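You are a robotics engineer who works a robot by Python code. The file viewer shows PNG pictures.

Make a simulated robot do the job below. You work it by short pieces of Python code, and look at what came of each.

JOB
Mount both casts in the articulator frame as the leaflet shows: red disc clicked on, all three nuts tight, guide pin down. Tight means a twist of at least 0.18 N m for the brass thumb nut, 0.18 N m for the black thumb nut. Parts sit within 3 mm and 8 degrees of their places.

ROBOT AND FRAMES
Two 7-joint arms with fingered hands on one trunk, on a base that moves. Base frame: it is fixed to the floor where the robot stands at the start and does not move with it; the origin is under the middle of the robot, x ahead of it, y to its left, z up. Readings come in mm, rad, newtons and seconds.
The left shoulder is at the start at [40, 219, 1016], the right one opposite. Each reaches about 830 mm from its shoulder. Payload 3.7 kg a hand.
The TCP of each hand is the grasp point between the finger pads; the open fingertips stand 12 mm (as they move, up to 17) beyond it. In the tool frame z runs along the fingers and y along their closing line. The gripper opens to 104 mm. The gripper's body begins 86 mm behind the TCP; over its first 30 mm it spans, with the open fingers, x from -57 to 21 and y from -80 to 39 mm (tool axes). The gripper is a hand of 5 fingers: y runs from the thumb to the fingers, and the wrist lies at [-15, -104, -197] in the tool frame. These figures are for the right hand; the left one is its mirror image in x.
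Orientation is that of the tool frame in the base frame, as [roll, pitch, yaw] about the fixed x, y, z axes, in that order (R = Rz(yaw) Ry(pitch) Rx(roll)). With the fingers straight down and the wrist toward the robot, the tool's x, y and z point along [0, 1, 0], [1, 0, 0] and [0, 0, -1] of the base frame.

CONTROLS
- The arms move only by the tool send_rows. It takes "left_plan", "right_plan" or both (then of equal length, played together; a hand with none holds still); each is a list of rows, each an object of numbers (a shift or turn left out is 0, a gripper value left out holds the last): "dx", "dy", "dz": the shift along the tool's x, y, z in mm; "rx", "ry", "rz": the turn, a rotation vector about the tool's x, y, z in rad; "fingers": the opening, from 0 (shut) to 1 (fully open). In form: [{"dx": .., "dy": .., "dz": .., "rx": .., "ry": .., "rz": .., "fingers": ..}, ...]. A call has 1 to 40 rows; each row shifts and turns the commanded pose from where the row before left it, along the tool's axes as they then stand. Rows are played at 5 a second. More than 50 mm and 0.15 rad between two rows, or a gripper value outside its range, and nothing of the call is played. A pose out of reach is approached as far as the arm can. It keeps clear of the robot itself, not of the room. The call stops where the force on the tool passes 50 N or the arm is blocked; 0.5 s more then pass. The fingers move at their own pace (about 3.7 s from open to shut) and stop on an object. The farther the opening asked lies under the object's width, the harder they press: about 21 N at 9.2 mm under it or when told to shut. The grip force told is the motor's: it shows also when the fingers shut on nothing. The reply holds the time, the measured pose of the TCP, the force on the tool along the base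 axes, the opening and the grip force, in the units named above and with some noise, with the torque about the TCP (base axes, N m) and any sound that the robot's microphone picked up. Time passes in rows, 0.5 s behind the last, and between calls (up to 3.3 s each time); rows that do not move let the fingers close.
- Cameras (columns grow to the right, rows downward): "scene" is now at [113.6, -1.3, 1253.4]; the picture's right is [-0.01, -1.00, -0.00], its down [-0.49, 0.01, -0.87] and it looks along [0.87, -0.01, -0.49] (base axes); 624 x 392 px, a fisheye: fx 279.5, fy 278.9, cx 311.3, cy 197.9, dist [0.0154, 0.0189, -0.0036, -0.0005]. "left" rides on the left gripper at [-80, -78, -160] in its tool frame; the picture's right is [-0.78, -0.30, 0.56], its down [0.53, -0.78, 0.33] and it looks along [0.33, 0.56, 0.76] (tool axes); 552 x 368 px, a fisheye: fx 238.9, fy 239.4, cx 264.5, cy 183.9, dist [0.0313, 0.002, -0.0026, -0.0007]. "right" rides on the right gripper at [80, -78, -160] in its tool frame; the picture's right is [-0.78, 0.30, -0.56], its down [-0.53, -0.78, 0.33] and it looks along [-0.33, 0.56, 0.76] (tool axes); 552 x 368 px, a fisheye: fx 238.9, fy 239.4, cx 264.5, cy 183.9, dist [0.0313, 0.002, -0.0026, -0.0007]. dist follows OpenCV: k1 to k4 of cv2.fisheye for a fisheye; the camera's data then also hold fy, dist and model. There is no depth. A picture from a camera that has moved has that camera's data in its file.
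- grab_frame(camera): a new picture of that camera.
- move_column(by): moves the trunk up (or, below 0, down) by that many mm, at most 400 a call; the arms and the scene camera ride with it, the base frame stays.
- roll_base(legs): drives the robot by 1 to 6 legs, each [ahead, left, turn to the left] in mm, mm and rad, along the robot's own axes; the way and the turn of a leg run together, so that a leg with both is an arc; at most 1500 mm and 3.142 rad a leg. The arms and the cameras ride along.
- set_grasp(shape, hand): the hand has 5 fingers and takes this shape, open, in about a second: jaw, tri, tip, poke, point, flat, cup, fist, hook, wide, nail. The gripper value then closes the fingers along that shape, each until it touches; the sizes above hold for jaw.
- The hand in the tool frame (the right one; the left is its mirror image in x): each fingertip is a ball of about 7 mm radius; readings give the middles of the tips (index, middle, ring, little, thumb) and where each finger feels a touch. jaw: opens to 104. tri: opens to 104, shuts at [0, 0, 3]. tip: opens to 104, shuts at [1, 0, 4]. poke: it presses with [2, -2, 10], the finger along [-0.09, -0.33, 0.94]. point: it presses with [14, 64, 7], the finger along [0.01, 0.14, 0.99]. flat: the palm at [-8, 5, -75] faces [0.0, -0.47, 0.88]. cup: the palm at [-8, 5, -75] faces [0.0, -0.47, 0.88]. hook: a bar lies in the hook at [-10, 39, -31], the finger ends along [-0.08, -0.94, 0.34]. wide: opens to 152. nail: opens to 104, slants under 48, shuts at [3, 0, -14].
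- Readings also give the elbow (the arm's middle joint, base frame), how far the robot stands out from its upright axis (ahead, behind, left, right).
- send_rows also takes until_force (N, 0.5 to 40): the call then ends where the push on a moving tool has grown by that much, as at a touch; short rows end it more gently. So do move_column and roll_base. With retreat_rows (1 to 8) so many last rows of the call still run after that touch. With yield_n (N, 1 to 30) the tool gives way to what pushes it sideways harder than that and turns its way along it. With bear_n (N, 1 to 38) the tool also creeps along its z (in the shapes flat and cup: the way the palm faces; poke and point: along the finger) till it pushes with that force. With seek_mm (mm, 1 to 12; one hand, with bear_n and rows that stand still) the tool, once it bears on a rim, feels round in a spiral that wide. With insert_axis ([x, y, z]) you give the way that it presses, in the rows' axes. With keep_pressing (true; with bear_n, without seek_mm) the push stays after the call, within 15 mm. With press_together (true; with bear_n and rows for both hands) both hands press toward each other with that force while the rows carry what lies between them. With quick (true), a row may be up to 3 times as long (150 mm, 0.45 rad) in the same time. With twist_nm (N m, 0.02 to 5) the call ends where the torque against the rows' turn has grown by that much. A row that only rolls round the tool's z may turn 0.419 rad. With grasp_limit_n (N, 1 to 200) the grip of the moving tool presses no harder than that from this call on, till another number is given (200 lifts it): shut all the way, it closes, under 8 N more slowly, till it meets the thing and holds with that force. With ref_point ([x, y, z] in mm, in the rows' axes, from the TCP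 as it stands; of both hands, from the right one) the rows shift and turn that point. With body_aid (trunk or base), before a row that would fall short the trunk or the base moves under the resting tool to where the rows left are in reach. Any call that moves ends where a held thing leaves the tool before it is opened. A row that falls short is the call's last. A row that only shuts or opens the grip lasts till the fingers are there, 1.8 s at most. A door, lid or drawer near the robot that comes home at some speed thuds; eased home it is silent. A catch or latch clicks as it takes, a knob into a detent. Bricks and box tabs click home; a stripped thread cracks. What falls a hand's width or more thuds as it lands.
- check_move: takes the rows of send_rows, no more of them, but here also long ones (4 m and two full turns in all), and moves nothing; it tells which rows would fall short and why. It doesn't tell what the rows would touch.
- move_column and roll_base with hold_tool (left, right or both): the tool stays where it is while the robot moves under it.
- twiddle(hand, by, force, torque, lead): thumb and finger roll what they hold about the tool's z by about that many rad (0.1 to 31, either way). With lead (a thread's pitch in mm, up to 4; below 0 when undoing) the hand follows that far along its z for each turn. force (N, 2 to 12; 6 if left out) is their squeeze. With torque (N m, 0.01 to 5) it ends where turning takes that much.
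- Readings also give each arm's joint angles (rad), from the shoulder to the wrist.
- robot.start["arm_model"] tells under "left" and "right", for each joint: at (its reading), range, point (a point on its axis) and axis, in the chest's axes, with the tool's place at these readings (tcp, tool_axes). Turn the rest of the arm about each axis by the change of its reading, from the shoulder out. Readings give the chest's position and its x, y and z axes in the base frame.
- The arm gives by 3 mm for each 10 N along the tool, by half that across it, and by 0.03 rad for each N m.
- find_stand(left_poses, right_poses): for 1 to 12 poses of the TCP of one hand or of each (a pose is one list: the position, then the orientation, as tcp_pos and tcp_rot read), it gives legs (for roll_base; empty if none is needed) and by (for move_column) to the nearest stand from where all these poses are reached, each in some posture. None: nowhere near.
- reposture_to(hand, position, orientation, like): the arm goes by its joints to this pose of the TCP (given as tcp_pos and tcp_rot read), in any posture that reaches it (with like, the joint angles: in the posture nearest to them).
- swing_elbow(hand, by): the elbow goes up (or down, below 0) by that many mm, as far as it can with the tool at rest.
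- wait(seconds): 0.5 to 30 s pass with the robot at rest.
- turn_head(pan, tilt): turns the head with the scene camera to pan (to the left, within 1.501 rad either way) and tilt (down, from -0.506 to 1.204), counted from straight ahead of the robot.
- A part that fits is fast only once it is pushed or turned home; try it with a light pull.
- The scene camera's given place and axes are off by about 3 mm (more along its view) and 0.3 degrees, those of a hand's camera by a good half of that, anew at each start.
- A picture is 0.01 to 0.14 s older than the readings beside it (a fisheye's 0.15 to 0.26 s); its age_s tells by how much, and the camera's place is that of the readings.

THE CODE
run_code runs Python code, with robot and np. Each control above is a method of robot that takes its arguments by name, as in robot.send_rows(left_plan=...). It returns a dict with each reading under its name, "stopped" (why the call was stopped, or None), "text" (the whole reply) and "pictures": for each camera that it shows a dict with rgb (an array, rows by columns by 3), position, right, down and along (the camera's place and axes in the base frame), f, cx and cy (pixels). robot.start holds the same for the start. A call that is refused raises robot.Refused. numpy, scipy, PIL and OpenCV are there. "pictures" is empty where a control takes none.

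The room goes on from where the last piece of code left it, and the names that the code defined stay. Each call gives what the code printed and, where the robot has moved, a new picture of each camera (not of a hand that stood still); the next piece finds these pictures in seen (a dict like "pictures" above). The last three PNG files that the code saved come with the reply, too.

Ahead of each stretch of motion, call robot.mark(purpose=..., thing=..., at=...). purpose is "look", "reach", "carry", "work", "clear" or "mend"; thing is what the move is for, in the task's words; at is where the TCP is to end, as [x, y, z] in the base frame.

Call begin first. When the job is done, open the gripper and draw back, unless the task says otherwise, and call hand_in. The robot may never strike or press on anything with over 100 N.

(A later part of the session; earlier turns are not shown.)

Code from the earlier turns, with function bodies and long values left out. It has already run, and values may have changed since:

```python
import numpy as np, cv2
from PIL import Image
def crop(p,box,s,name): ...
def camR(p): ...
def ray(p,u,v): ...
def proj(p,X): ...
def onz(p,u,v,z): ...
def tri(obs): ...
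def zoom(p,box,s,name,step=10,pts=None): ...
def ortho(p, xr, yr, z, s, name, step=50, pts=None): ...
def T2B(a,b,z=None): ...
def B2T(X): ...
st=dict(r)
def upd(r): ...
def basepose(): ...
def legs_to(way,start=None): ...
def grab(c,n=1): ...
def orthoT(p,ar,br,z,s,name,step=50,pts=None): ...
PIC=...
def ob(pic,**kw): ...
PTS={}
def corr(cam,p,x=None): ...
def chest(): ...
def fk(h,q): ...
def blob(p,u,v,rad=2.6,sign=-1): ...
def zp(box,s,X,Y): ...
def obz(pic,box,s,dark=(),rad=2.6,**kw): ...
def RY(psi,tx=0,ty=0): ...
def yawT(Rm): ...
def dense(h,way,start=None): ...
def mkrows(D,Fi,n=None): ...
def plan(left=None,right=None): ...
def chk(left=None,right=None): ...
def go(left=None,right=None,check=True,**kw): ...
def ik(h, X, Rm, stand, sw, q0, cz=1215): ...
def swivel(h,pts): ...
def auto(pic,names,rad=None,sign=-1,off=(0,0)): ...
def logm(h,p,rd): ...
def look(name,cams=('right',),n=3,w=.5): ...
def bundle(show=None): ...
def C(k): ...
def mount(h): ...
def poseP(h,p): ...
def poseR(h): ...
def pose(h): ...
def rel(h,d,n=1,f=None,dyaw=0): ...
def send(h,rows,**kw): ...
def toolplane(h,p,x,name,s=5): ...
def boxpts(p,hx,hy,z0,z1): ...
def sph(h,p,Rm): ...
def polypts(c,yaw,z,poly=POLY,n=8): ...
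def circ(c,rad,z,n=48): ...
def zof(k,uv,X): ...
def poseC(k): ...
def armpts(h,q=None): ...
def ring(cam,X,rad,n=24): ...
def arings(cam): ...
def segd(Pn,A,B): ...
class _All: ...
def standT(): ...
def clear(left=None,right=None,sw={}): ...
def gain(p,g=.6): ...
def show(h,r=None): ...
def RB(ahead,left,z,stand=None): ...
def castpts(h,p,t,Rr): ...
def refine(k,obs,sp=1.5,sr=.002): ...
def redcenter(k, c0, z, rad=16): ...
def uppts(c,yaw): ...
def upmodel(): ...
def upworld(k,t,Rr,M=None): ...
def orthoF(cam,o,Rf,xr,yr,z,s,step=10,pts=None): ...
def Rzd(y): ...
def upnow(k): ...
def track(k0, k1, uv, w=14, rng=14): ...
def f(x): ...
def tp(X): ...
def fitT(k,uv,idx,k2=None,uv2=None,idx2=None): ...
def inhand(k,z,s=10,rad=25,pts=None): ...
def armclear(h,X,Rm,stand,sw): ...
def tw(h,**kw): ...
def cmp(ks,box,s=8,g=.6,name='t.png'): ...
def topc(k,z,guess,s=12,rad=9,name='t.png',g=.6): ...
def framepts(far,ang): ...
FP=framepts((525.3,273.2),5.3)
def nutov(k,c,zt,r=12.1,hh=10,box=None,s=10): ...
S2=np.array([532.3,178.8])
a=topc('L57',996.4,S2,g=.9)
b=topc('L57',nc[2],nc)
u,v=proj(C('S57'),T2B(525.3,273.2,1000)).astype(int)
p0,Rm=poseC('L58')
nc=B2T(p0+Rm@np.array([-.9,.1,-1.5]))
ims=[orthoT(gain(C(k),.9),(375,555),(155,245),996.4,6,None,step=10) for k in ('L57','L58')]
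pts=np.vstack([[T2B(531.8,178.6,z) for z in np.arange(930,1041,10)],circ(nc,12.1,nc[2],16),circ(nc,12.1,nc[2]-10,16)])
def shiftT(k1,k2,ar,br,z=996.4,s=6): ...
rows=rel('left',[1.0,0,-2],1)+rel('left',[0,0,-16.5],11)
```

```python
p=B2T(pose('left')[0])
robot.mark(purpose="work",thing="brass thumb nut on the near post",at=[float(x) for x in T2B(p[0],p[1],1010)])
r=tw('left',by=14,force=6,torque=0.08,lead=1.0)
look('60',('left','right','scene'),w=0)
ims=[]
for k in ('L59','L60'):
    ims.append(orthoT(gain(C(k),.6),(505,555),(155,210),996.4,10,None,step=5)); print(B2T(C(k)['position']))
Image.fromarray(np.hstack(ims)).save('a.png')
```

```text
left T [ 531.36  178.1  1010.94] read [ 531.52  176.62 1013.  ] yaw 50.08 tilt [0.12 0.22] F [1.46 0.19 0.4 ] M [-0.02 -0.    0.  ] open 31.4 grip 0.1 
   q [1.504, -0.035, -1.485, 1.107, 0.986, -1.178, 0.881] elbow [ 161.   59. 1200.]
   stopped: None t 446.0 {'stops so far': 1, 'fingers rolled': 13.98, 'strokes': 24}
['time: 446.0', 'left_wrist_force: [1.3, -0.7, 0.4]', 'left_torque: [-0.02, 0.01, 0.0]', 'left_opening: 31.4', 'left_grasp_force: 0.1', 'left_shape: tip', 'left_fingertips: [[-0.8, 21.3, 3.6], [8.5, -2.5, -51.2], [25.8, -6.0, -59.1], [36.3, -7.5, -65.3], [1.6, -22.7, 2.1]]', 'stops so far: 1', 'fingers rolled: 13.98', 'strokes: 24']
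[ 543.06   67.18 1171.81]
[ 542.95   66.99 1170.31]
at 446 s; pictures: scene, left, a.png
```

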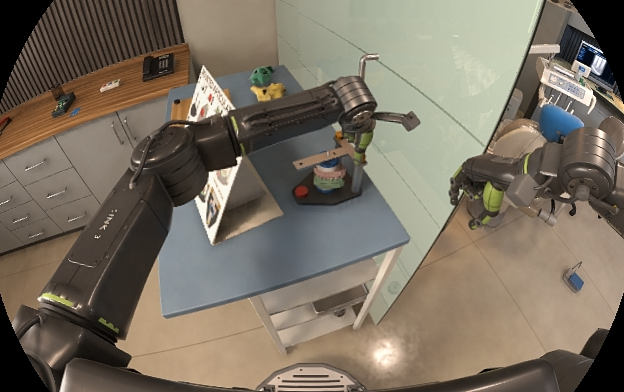

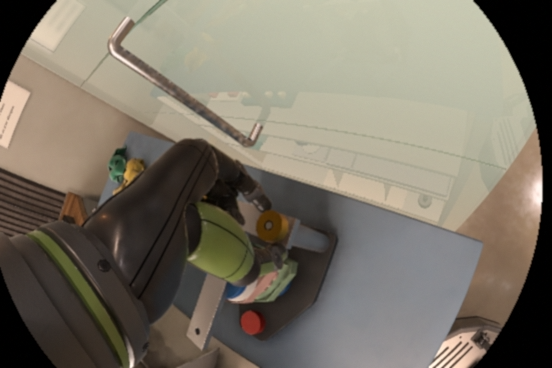

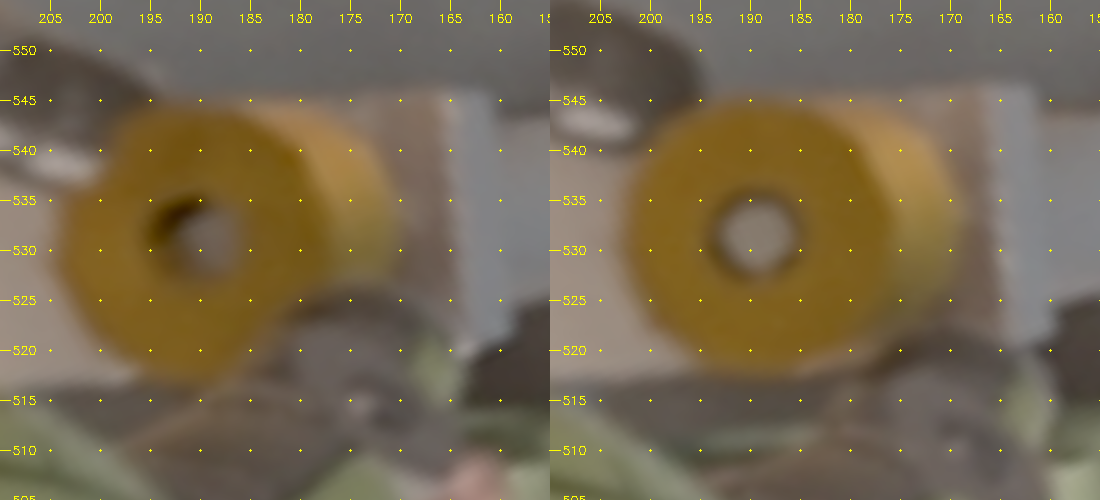

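```python
r=tw('left',by=5.5,force=6,torque=0.07,lead=1.0)
look('61',('left','right','scene'),w=0)
ims=[]
for k in ('L60','L61'):
    ims.append(orthoT(gain(C(k),.6),(505,555),(155,210),996.4,10,None,step=5)); print(B2T(C(k)['position']))
Image.fromarray(np.hstack(ims)).save('a.png')
```

```text
left T [ 531.43  178.04 1010.71] read [ 531.58  176.54 1012.8 ] yaw 50.09 tilt [0.1  0.25] F [-0.21  0.46 -0.1 ] M [-0.01 -0.01 -0.02] open 22.7 grip 0.1 
   q [1.504, -0.035, -1.485, 1.107, 0.984, -1.178, 0.881] elbow [ 161.   63. 1196.]
   stopped: the twist at the wrist rose to the torque asked for t 455.0 {'left_mean force': [0.66, 0.19, 0.11], 'stops so far': 1, 'fingers rolled': 1.902, 'strokes': 3}
['time: 455.0', 'left_wrist_force: [0.1, 0.5, -0.1]', 'left_mean force: [0.66, 0.19, 0.11]', 'left_torque: [-0.01, 0.0, -0.02]', 'left_opening: 22.7', 'left_grasp_force: 0.1', 'left_shape: tip', 'left_fingertips: [[-5.9, 21.2, 4.2], [7.9, -3.9, -51.3], [25.1, -7.3, -58.0], [36.3, -7.5, -65.3], [6.1, -19.3, 2.9]]', 'stops so far: 1', 'fingers rolled: 1.902', 'strokes: 3', 'stopped: the twist at the wrist rose to the torque asked for']
[ 542.95   66.99 1170.31]
[ 543.04   66.92 1170.01]
at 455 s; pictures: scene, left, a.png
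```

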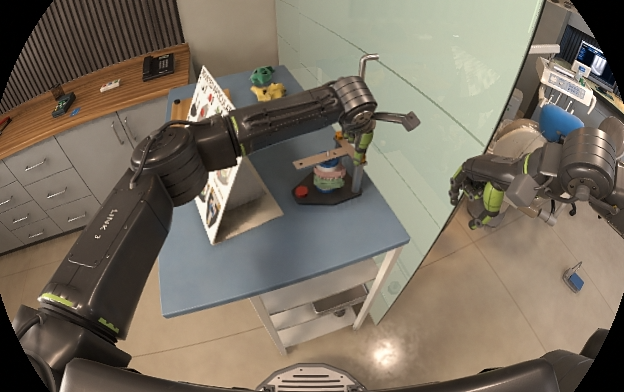

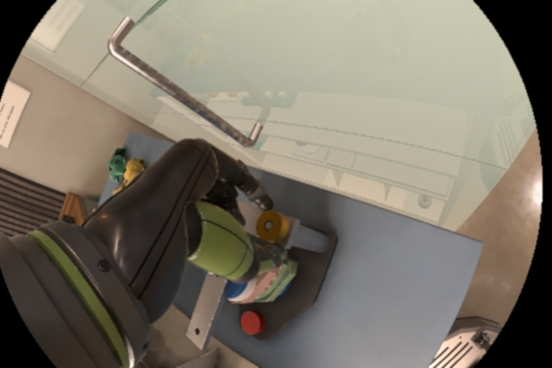

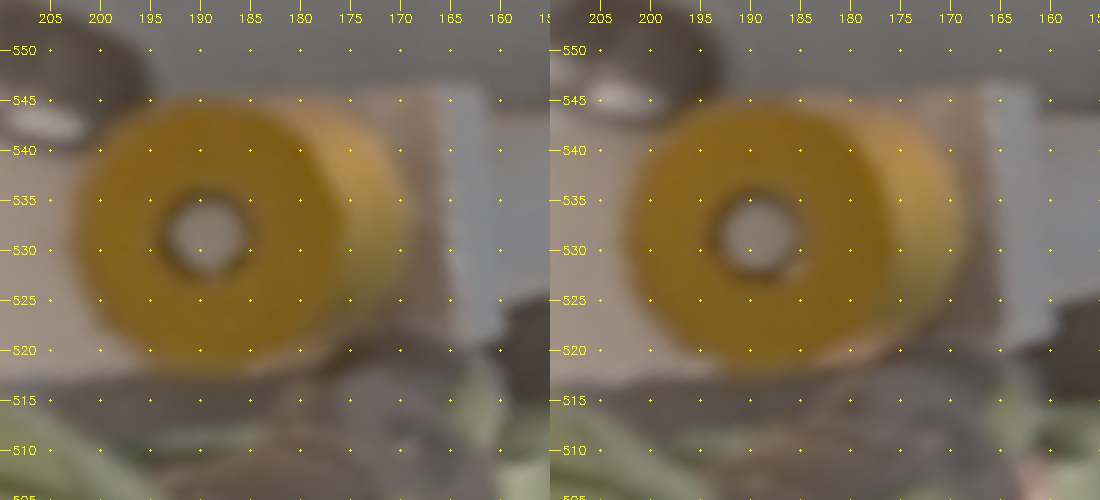

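```python
p=B2T(pose('left')[0]); c=clear(left=[(p,RY(5),60)])
print(robot.check_move(left_plan=[dict(rz=0.04)]*19)['text'])
if c>25:
    r=send('left',[dict(dz=1.0,dy=0.7),dict(fingers=0.0),dict()],grasp_limit_n=22); print(st['left_fingertips'])
    if np.linalg.norm(st['left_wrist_force'])<5:
        r=send('left',[dict(rz=0.04)]*19,twist_nm=0.25,ref_point=[-.3,0,0]); print(st['left_fingertips'])
    look('62',('left','scene'),w=0)
    cmp(('L61','L62'),(240,195,310,265),name='a.png')
    cmp(('S61','S62'),(285,115,385,215),6,.7,'b.png')
```

```text
clearance {'left-leaf': (39, 1.0), 'left-glass': (75, 0.92), 'right-leaf': (341, 0.0), 'right-glass': (52, 1.0), 'hh': (82, 0.0)} swivel {'left': 84, 'right': 84}
every row is in reach
left fingertips at the last pose, as now bent (base frame): [[730.0, -70.0, 1007.0], [714.0, -47.0, 1061.0], [719.0, -31.0, 1070.0], [725.0, -22.0, 1076.0], [697.0, -43.0, 1009.0]]
left T [ 532.11  177.14 1008.95] read [ 532.47  177.54 1010.2 ] yaw 50.25 tilt [0.02 0.13] F [ 0.09 -0.3   0.4 ] M [ 0.02 -0.05  0.01] open 18.8 grip 20.9 
   q [1.501, -0.037, -1.485, 1.105, 0.983, -1.175, 0.881] elbow [ 160.   61. 1197.]
   stopped: None t 456.6 {'left_mean force': [0.16, -0.11, -0.2], 'left_touch': [[0.1, 11.7, 4.1], None, None, None, [0.0, -12.1, 2.9]], "left joints allow a turn about the tool's z of": [1.047, -0.873], 'stops so far': 1}
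[[-0.3, 16.7, 4.5], [9.5, -3.3, -53.5], [24.6, -6.7, -61.6], [36.6, -7.5, -67.2], [-0.1, -15.9, 3.1]]
left T [ 532.13  177.48 1009.24] read [ 532.4   177.98 1010.3 ] yaw 23.91 tilt [0.03 0.06] F [-0.93  0.44  0.7 ] M [ 0.   -0.02  0.25] open 18.5 grip 21.2 
   q [1.454, 0.01, -1.384, 1.037, 1.229, -1.037, 0.236] elbow [ 148.   69. 1186.]
   stopped: stopped in row 13 (left hand): the torque grew by the amount asked; the commanded pose is now the measured one t 461.6 {'left_touch': [[-1.1, 13.7, 3.9], None, None, None, [-0.8, -12.2, 3.1]], "left joints allow a turn about the tool's z of": [0.698, -1.222], 'stops so far': 1}
[[-0.3, 16.7, 4.5], [8.8, -2.4, -59.7], [25.6, -3.9, -66.6], [37.4, -6.1, -71.5], [-1.6, -15.8, 2.6]]
at 462 s; pictures: scene, left, a.png, b.png
```

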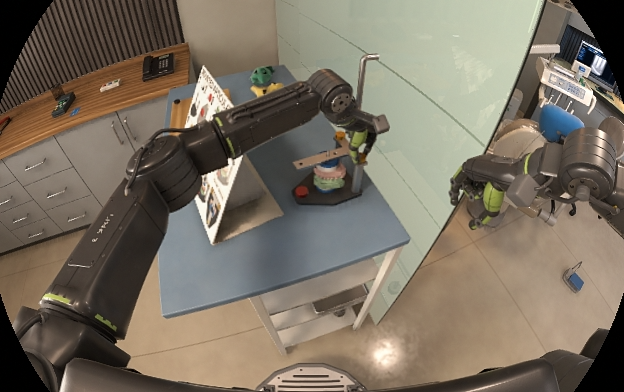

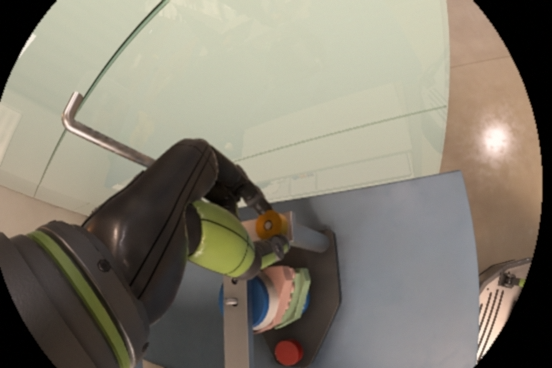

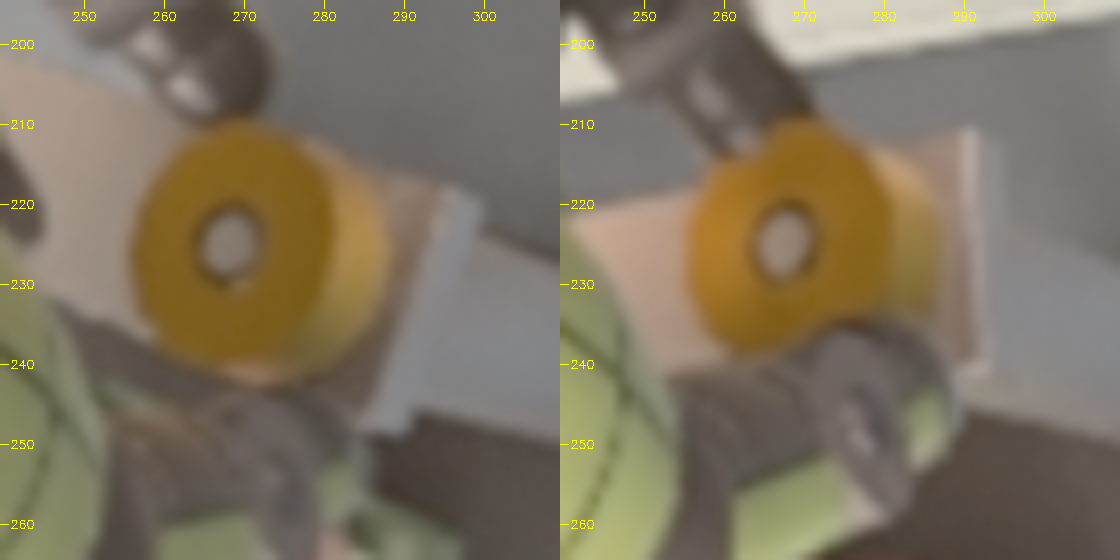

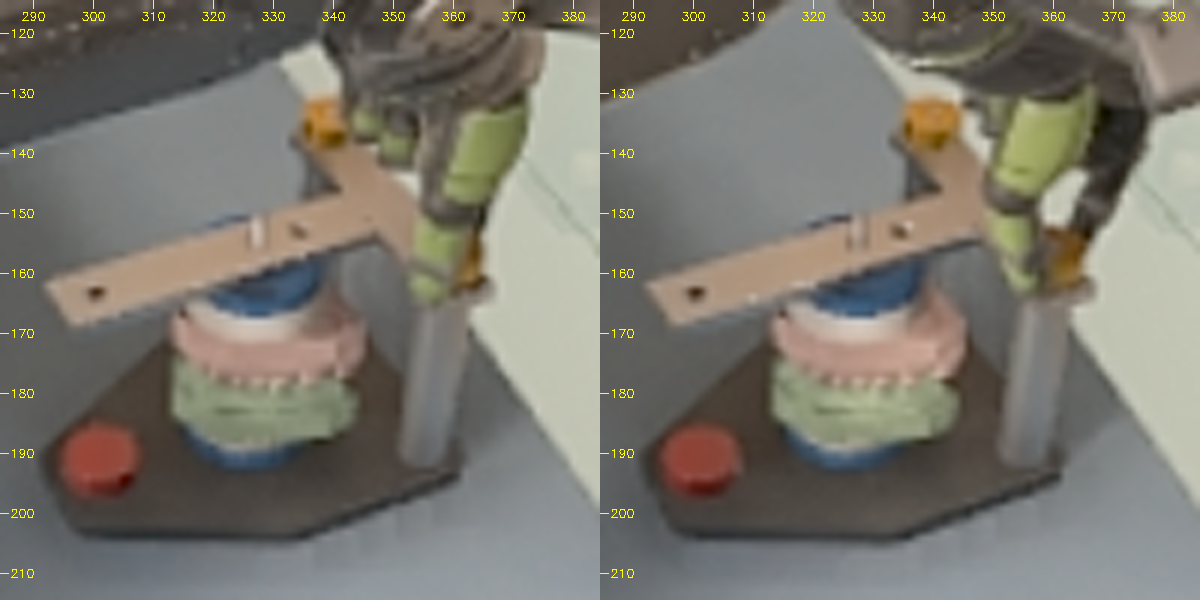

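```python
pl=B2T(pose('left')[0]); hd=standT()[2]
LW=[(pl+[0,0,35],RY(30),90),((470,120,1070),RY(42),200),((350,55,1080),RY(44),220),((250,45,1095),RY(43),220),(RB(365,200,1090),RY(hd-28),200)]
RW=[(RB(365,-190,1100),RY(hd+10),100)]
c=clear(LW,RW); ok=chk(LW,RW)
m=FP['mid']; n_=FP['nose']
for y in (85,70,55,40):
    print(y,end=' '); W=[(pl+[0,0,35],None,90),((m[0],m[1],1040),RY(y),100),((m[0],m[1],1010),RY(y),100)]; clear(left=W); chk(left=W)
```

```text
clearance {'left-leaf': (45, 0.03), 'left-glass': (81, 0.08), 'right-leaf': (283, 0.97), 'right-glass': (52, 0.03), 'hh': (91, 0.54)} swivel {'left': 78, 'right': 84}
15 rows: ['every row is in reach']
85 clearance {'left-leaf': (45, 0.03), 'left-glass': (80, 0.05), 'right-leaf': (341, 0.0), 'right-glass': (52, 1.0), 'hh': (114, 0.03)} swivel {'left': 78, 'right': 84}
15 rows: ['every row is in reach']
70 clearance {'left-leaf': (45, 0.03), 'left-glass': (80, 0.08), 'right-leaf': (341, 0.0), 'right-glass': (52, 1.0), 'hh': (114, 0.03)} swivel {'left': 78, 'right': 84}
13 rows: ['every row is in reach']
55 clearance {'left-leaf': (38, 0.97), 'left-glass': (80, 0.08), 'right-leaf': (341, 0.0), 'right-glass': (52, 1.0), 'hh': (114, 0.05)} swivel {'left': 78, 'right': 84}
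10 rows: ['every row is in reach']
40 clearance {'left-leaf': (29, 0.97), 'left-glass': (80, 0.08), 'right-leaf': (341, 0.0), 'right-glass': (52, 1.0), 'hh': (114, 0.05)} swivel {'left': 78, 'right': 84}
10 rows: ['every row is in reach']
at 462 s; pictures: scene
```

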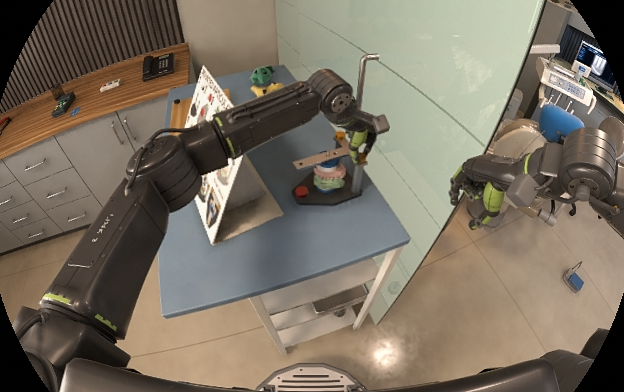

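```python
robot.mark(purpose="clear",thing="brass thumb nut on the near post",at=[float(x) for x in T2B(*RB(365,200,1090))])
r=send('left',[dict(fingers=0.40)])
pl=B2T(pose('left')[0]); LW[0]=(pl+[0,0,35],RY(30),90)
r=go(LW,RW)
look('63',('left','right','scene'),w=0)
cmp(('S62','S63'),(285,115,385,215),6,.7,'a.png')
u,v=proj(C('R63'),T2B(470,219,960)).astype(int); print(u,v)
zoom(gain(R63,.7),(u-70,max(0,v-65),u+70,v+65),7,'b.png')
```

```text
left T [ 531.69  178.89 1008.2 ] read [ 532.24  177.51 1010.1 ] yaw 23.48 tilt [0.22 0.07] F [ 0.19  0.26 -0.1 ] M [ 0.01 -0.03 -0.03] open 42.1 grip 0.0 
   q [1.452, 0.01, -1.382, 1.033, 1.236, -1.037, 0.223] elbow [ 148.   69. 1186.]
   stopped: None t 463.1 {'left_mean force': [0.29, 0.24, -0.11], "left joints allow a turn about the tool's z of": [0.698, -1.222], 'stops so far': 1}
left T [ 155.94   75.57 1089.53] read [ 155.06   75.1  1089.5 ] yaw 41.91 tilt [-0.27  0.05] F [0.57 0.41 0.4 ] M [-0.01 -0.03 -0.03] open 41.9 grip 0.0 
   q [1.494, 1.262, -1.171, 2.423, 1.388, -1.299, 0.709] elbow [-217.  -16. 1217.]
   stopped: None t 467.3 {"left joints allow a turn about the tool's z of": [3.665, -2.094], 'stops so far': 1}
right T [ 520.93  -59.39 1100.55] read [ 521.71  -59.28 1101.6 ] yaw 79.66 tilt [-0.25  0.06] F [ 0.2  -0.96  0.1 ] M [ 0.01 -0.03  0.  ] open 39.6 grip 0.0 
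   q [2.091, 1.162, -1.759, 2.475, -1.815, 1.323, -1.946] elbow [ 742. -356. 1284.]
   stopped: None t 467.3 {"right joints allow a turn about the tool's z of": [5.411, -0.698], 'stops so far': 1}
219 87
at 467 s; pictures: scene, right, left, a.png, b.png
```

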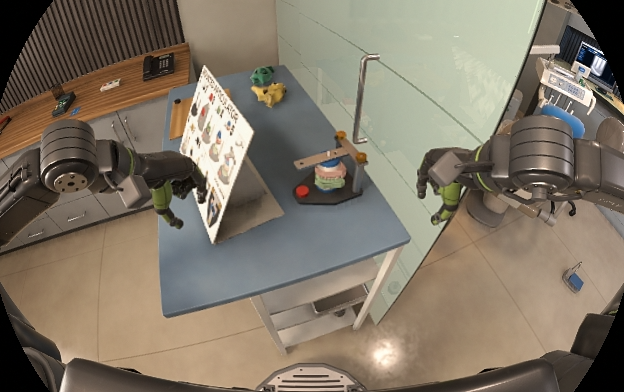

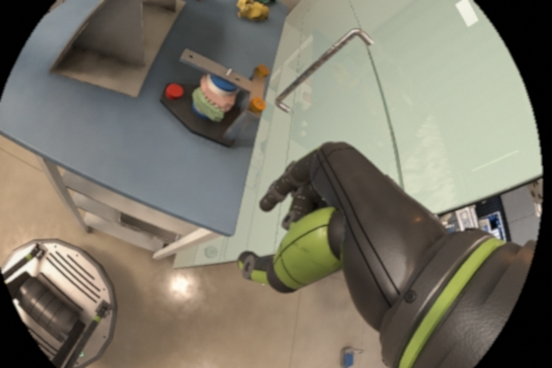

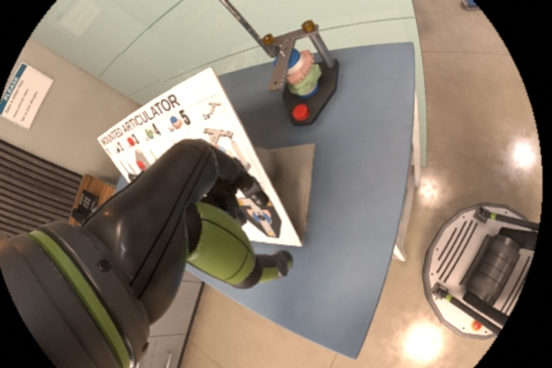

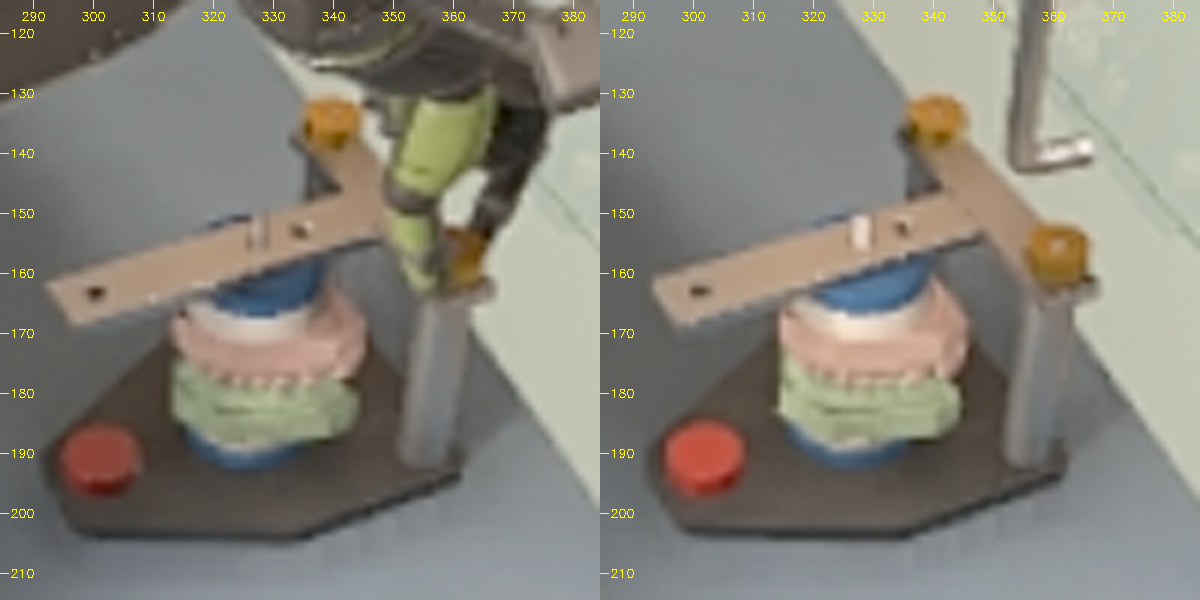

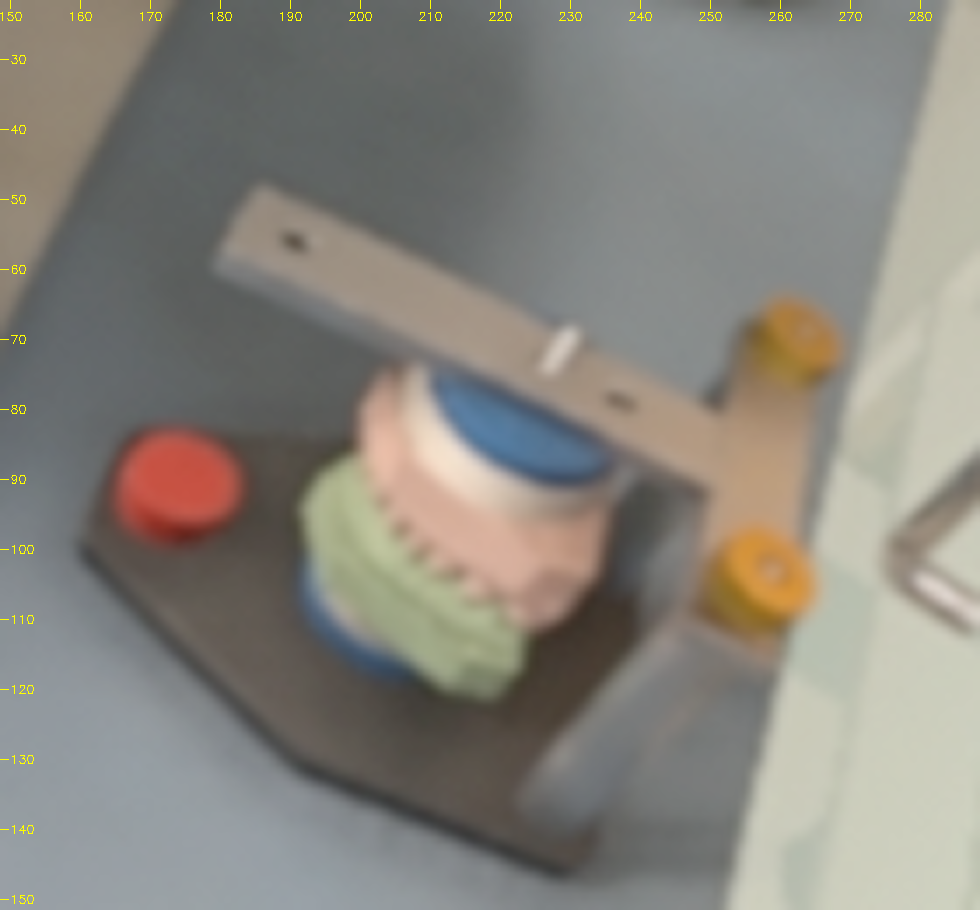

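```python
legs=legs_to([(0,-365,58),(-325,-30,0),(-310,775,0)]); print(legs)
robot.mark(purpose="reach",thing="black thumb nut and guide pin",at=[float(x) for x in PTS['blk']])
r=upd(robot.roll_base(legs=legs)); print(r['stopped'],standT()); show('left',r); show('right')
look('64',('left','right','scene'))
for k in ('S64','L64','R64'): print(k,proj(C(k),PTS['blk']),proj(C(k),PTS['knob']),proj(C(k),PTS['hold']))
```

```text
[[-121.65735611490196, 181.48124517937663, -0.20304624755327005], [-127.20221550994114, 470.3893405675386, -1.0122909661567112], [15.0, 805.0, 0.0]]
None (np.float64(-326.1325112592629), np.float64(758.394043423158), np.float64(1.6236027487421834))
left T [  37.37  967.41 1089.15] read [  38.99  968.51 1088.2 ] yaw -26.52 tilt [-0.31 -0.06] F [-0.43  0.43 -0.7 ] M [ 0.01 -0.01  0.01] open 41.9 grip 0.0 
   q [1.494, 1.26, -1.171, 2.423, 1.388, -1.297, 0.709] elbow [-182. 1279. 1215.]
   stopped: None t 476.4 {'stops so far': 1, 'cut short': 'leg 2'}
right T [  46.96  578.36 1100.18] read [  45.99  578.24 1100.6 ] yaw 11.25 tilt [ 0.1  -0.15] F [-0.19  0.6  -0.7 ] M [-0.01  0.    0.04] open 39.6 grip 0.1 
   q [2.093, 1.155, -1.759, 2.475, -1.812, 1.328, -1.944] elbow [-144.  265. 1288.]
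S64 [244.4  255.54] [354.33 165.97] [350.78 188.2 ]
L64 [345.56 210.59] [313.24  35.9 ] [328.27  63.37]
R64 [ 52.64 100.23] [240.94 105.36] [221.27 128.52]
at 477 s; pictures: scene, right, left
```

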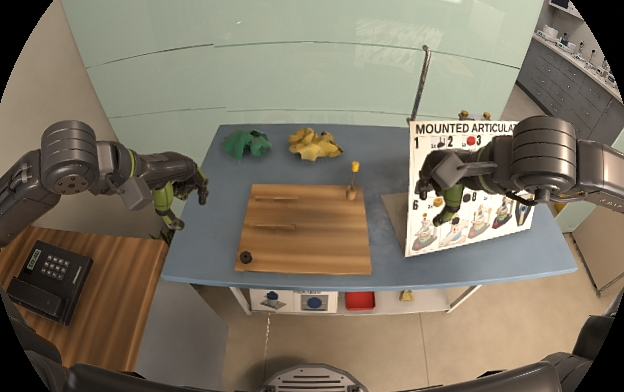

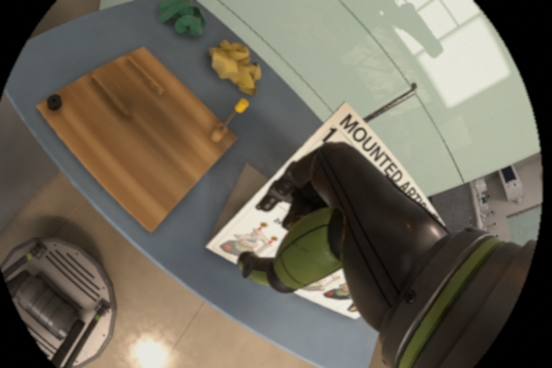

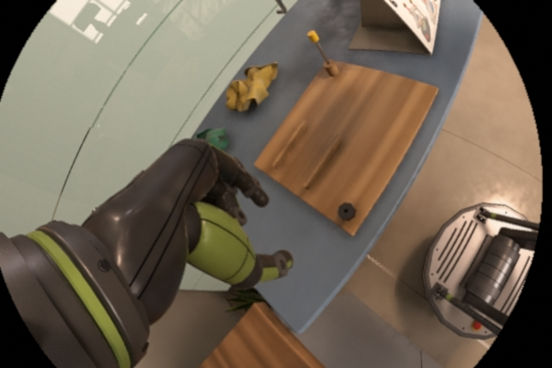

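```python
print([l for l in r['text'].split('\n') if not l.startswith(('left','right'))])
def crop(k,X,w,h,s,g=.7,pts=None):
    u,v=proj(C(k),X).astype(int); x0=max(0,u-w); y0=max(0,v-h); box=(x0,y0,x0+2*w,y0+2*h)
    zoom(gain(PIC[k][1],g),box,s,'t.png',pts=None if pts is None else proj(C(k),pts)); return np.array(Image.open('t.png')),box
X=T2B(253,671.5,955); o=[crop(k,X,22,30,9,pts=np.array([PTS['knob'],PTS['hold']])) for k in ('S64','L64','R64')]; bx=[x[1] for x in o]; print(bx,tp([PTS['knob'],PTS['hold']]))
Image.fromarray(np.hstack([x[0] for x in o])).save('a.png')
o=[crop(k,PTS['blk'],18,18,11,g=.5,pts=PTS['blk'][None]) for k in ('S64','L64','R64')]; bb=[x[1] for x in o]; print(bb)
Image.fromarray(np.hstack([x[0] for x in o])).save('t.png')
```

```text
['time: 476.4', 'trunk travel left (down, up): [-454.0, 18.0]', 'robot x, y, heading: [354.3, 914.5, -0.593]', 'stands out: [419.0, 303.0, 583.0, 564.0]', 'chest position: [358.8, 915.8, 1216.2]', 'chest axes: [[0.826, -0.5636, -0.0015], [0.5636, 0.826, -0.0004], [0.0015, -0.0005, 1.0]]', 'head pan, tilt: [-0.002, 0.848]', 'stops so far: 1', 'cut short: leg 2']
[(np.int64(330), np.int64(147), np.int64(374), np.int64(207)), (np.int64(299), np.int64(20), np.int64(343), np.int64(80)), (np.int64(207), np.int64(88), np.int64(251), np.int64(148))] [array([252.06, 671.38, 995.19]), array([254.12, 671.44, 917.54])]
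[(np.int64(226), np.int64(237), np.int64(262), np.int64(273)), (np.int64(327), np.int64(192), np.int64(363), np.int64(228)), (np.int64(34), np.int64(82), np.int64(70), np.int64(118))]
at 477 s; pictures: a.png, t.png
```

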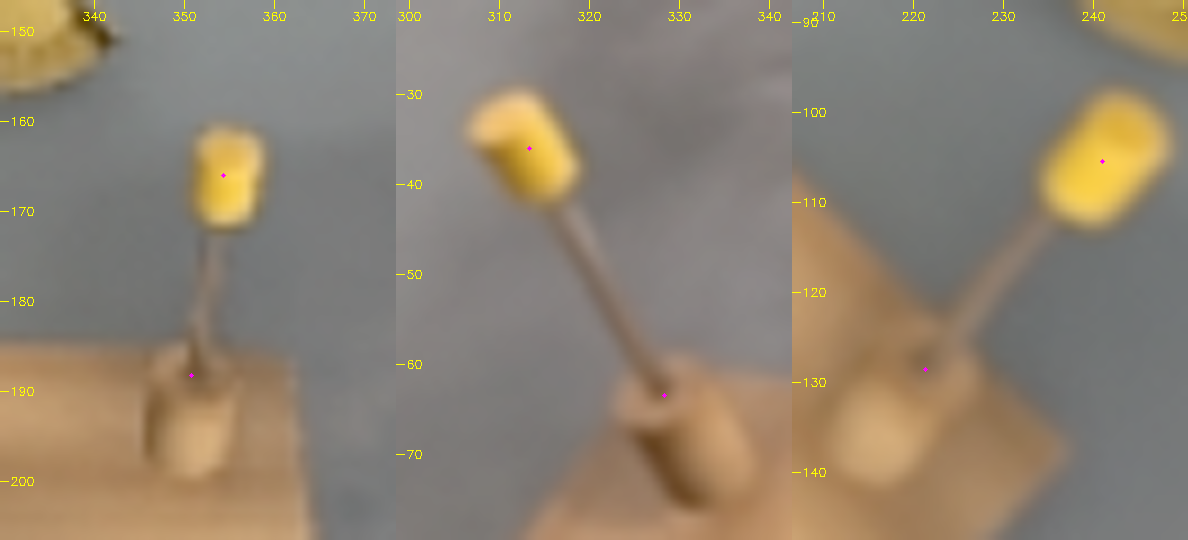

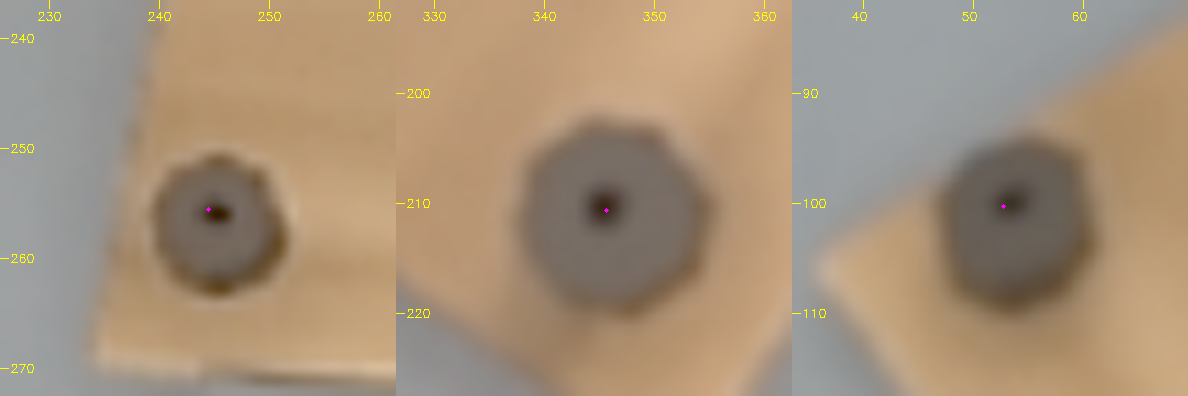

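```python
bk=B2T(PTS['blk'])
ims=[orthoT(gain(C(k),.5),(bk[0]-22,bk[0]+22),(bk[1]-22,bk[1]+22),903.5,9,None,step=5) for k in ('L64','S64','R64')]
Image.fromarray(np.hstack(ims)).save('a.png')
kn=np.array([252.3,671.4,995.2])
pts=np.vstack([circ(kn,8,kn[2]+11,16),circ(kn,8,kn[2]-11,16)])
o=[crop(k,T2B(*kn),14,14,14,pts=pts) for k in ('S64','L64','R64')]
Image.fromarray(np.hstack([x[0] for x in o])).save('t.png')
```

```text
at 477 s; pictures: a.png, t.png
```

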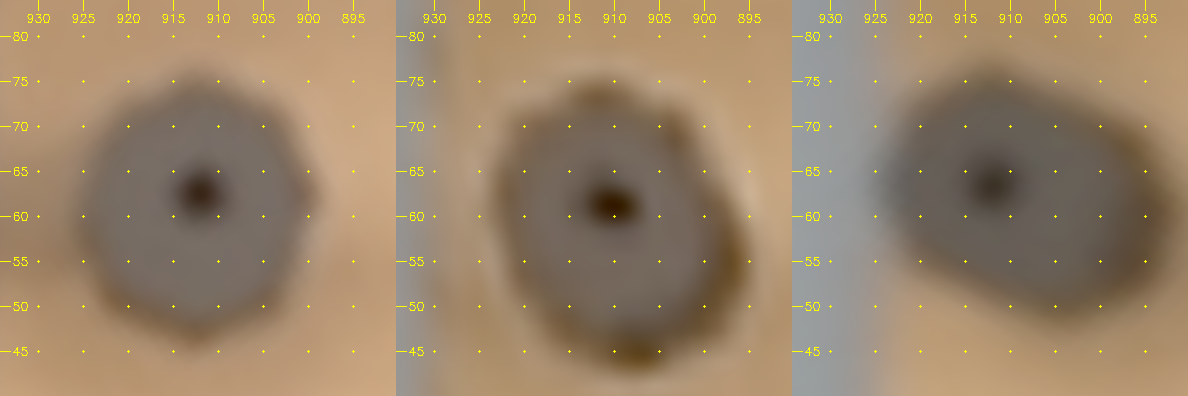

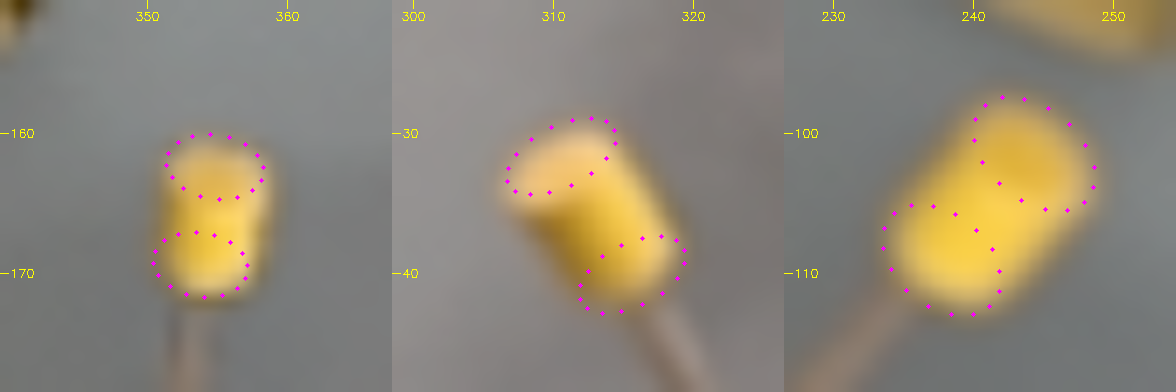

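```python
bk=np.array([62.3,912.1,903.5])
LW=[((bk[0]-2,bk[1]+4,960),RY(-22.5),160),((bk[0],bk[1],918),RY(-22.5),90)]
for y in (10,-5,-20,-35):
    RW=[((110,675,1085),RY((11+y)/2),200,.32),((235,675,1050),RY(y),160,.32),((kn[0],kn[1],1020),RY(y),80,.32)]
    print(y); clear(LW,RW); chk(LW,RW)
```

```text
10
clearance {'left-leaf': (314, 1.0), 'left-glass': (685, 1.0), 'right-leaf': (31, 0.87), 'right-glass': (403, 0.97), 'hh': (151, 0.38)} swivel {'left': 80, 'right': 94}
12 rows: ['every row is in reach']
-5
clearance {'left-leaf': (314, 1.0), 'left-glass': (685, 1.0), 'right-leaf': (31, 0.62), 'right-glass': (398, 1.0), 'hh': (146, 0.38)} swivel {'left': 80, 'right': 94}
12 rows: ['every row is in reach']
-20
clearance {'left-leaf': (314, 1.0), 'left-glass': (685, 1.0), 'right-leaf': (27, 0.64), 'right-glass': (396, 1.0), 'hh': (144, 0.38)} swivel {'left': 80, 'right': 94}
12 rows: ['every row is in reach']
-35
clearance {'left-leaf': (314, 1.0), 'left-glass': (685, 1.0), 'right-leaf': (26, 0.67), 'right-glass': (398, 0.97), 'hh': (143, 0.38)} swivel {'left': 80, 'right': 94}
12 rows: ['every row is in reach']
at 477 s; pictures: scene
```

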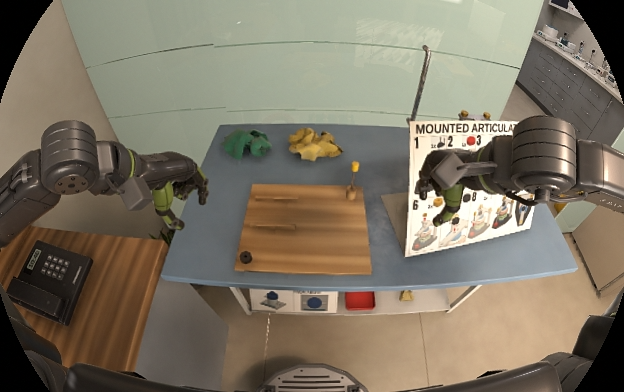

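```python
RW=[((100,695,1085),RY(0),200,.32),((230,700,1050),RY(-12),160,.32),((kn[0],kn[1],1022),RY(-12),80,.32)]
c0=clear(LW+[((bk[0],bk[1],901),RY(-22.5),90)],RW+[((kn[0],kn[1],999),RY(-12),80)]); ok0=chk(LW+[((bk[0],bk[1],901),RY(-22.5),90)],RW+[((kn[0],kn[1],999),RY(-12),80)])
if c0>25 and ok0:
    robot.mark(purpose="reach",thing="black thumb nut (left hand) and guide pin (right hand)",at=[float(x) for x in T2B(bk[0],bk[1],901.5)])
    r=go(LW,RW)
    look('65',('left','right','scene'))
    print(B2T(poseC('L65')[0]),B2T(poseC('R65')[0]))
    a=topc('L65',903.5,bk,g=.5)
    b=orthoT(gain(C('R65'),.8),(kn[0]-18,kn[0]+18),(kn[1]-18,kn[1]+18),1005.5,12,None,step=5,pts=[(kn[0]+8*np.cos(t),kn[1]+8*np.sin(t)) for t in np.arange(16)*np.pi/8])
    Image.fromarray(np.hstack([a[:432,:432],b[:432,:432]])).save('a.png')
```

```text
clearance {'left-leaf': (314, 0.77), 'left-glass': (684, 0.9), 'right-leaf': (42, 0.87), 'right-glass': (396, 0.9), 'hh': (125, 0.33)} swivel {'left': 80, 'right': 94}
14 rows: ['every row is in reach']
left T [ 61.76 914.56 917.93] read [ 62.66 912.78 917.8 ] yaw -22.65 tilt [-0.02 -0.15] F [-0.26  0.19  0.7 ] M [ 0.01 -0.01  0.  ] open 41.9 grip 0.0 
   q [1.096, 1.007, -1.452, 2.33, 0.653, -1.154, 1.023] elbow [-131. 1243. 1134.]
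   stopped: None t 480.0 {"left joints allow a turn about the tool's z of": [4.014, -1.745], 'stops so far': 1}
right T [ 252.83  672.23 1022.07] read [ 249.9   672.21 1022.4 ] yaw -12.16 tilt [-0.16 -0.11] F [0.07 0.42 1.1 ] M [-0.02 -0.02 -0.05] open 32.8 grip 0.2 
   q [1.803, 0.464, -1.876, 1.649, -2.044, 1.281, -1.604] elbow [  11.  424. 1279.]
   stopped: None t 480.0 {"right joints allow a turn about the tool's z of": [1.745, -0.873], 'stops so far': 1}
[ 61.75 914.41 917.82] [ 252.76  672.32 1022.06]
at 481 s; pictures: scene, right, left, a.png
```

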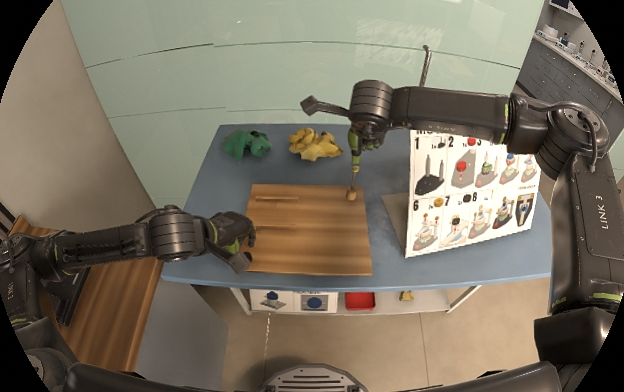

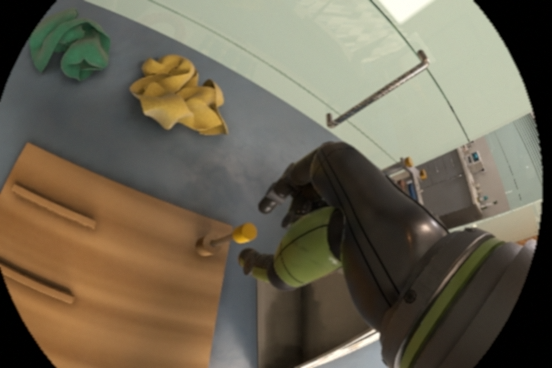

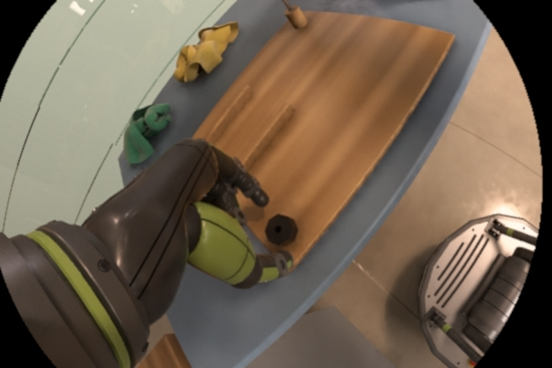

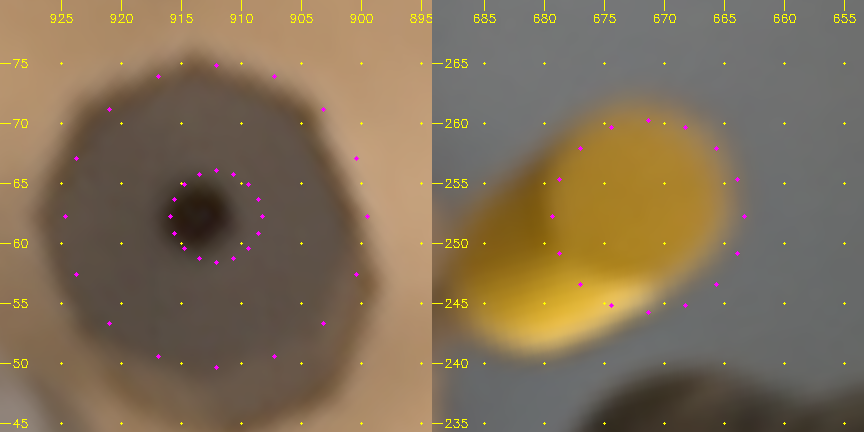

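```python
def both(lp,rp,**kw):
    r=upd(robot.send_rows(left_plan=lp,right_plan=rp,**kw)); show('left',r); show('right',r); return r
r=both(rel('left',[0.8,-0.1,-16.0],4,f=.34),rel('right',[1.3,-0.5,-22.5],4,f=.26))
if max(np.linalg.norm(st[h+'_wrist_force']) for h in('left','right'))<4:
    r=both([dict(fingers=0.),dict()],[dict(fingers=0.),dict()],grasp_limit_n=12)
print(st['left_fingertips'],st['right_fingertips'])
look('66',('left','right'),w=0)
zoom(gain(L66,.5),(240,195,310,265),8,'t.png'); a=np.array(Image.open('t.png')); zoom(gain(R66,.7),(215,195,285,265),8,'t.png'); b=np.array(Image.open('t.png')); Image.fromarray(np.hstack([a,b])).save('t.png')
```

```text
left T [ 63.82 913.38 901.67] read [ 62.61 912.86 901.7 ] yaw -22.77 tilt [ 0.12 -0.12] F [ 0.55 -0.59  0.1 ] M [ 0.02 -0.01 -0.01] open 33.1 grip 0.1 
   q [1.058, 1.0, -1.468, 2.304, 0.604, -1.126, 1.026] elbow [-131. 1240. 1129.]
   stopped: None t 482.2 {"left joints allow a turn about the tool's z of": [4.014, -1.92], 'stops so far': 1}
right T [ 251.48  672.   1001.29] read [ 252.33  670.87 1000.5 ] yaw -12.14 tilt [-0.27 -0.09] F [-0.06 -0.78 -0.2 ] M [ 0.01 -0.02 -0.01] open 26.9 grip 0.1 
   q [1.765, 0.463, -1.895, 1.648, -2.087, 1.257, -1.576] elbow [  13.  425. 1268.]
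   stopped: None t 482.2 {"right joints allow a turn about the tool's z of": [1.745, -0.873], 'stops so far': 1}
left T [ 63.89 913.45 901.77] read [ 62.69 912.91 901.7 ] yaw -22.77 tilt [ 0.12 -0.12] F [ 0.24  1.03 -0.2 ] M [ 0.01 -0.    0.  ] open 19.6 grip 11.7 
   q [1.058, 1.0, -1.468, 2.306, 0.604, -1.127, 1.026] elbow [-131. 1240. 1129.]
   stopped: None t 484.7 {'left_mean force': [0.03, 0.13, 0.04], 'left_touch': [[-0.3, 13.0, 4.3], None, None, None, [0.2, -13.1, 3.3]], "left joints allow a turn about the tool's z of": [4.014, -1.92], 'stops so far': 1}
right T [ 251.53  671.96 1001.4 ] read [ 252.39  670.79 1000.6 ] yaw -12.13 tilt [-0.34 -0.1 ] F [ 0.46  0.21 -0.2 ] M [-0.02 -0.04  0.02] open 10.2 grip 11.7 
   q [1.765, 0.463, -1.895, 1.649, -2.087, 1.257, -1.574] elbow [  13.  425. 1268.]
   stopped: None t 484.7 {'right_mean force': [0.15, -0.17, 0.03], 'right_touch': [[2.2, 5.7, 4.4], None, None, None, [0.9, -9.4, 2.5]], "right joints allow a turn about the tool's z of": [1.745, -0.873], 'stops so far': 1}
[[-0.7, 17.7, 4.5], [7.9, -1.0, -59.1], [24.9, -4.7, -65.3], [36.9, -4.7, -71.0], [0.0, -18.6, 3.3]] [[2.9, 10.3, 5.5], [-8.6, -3.5, -58.7], [-25.1, -6.3, -66.0], [-36.7, -6.0, -70.6], [-0.3, -14.7, 1.7]]
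at 485 s; pictures: scene, right, left, t.png
```

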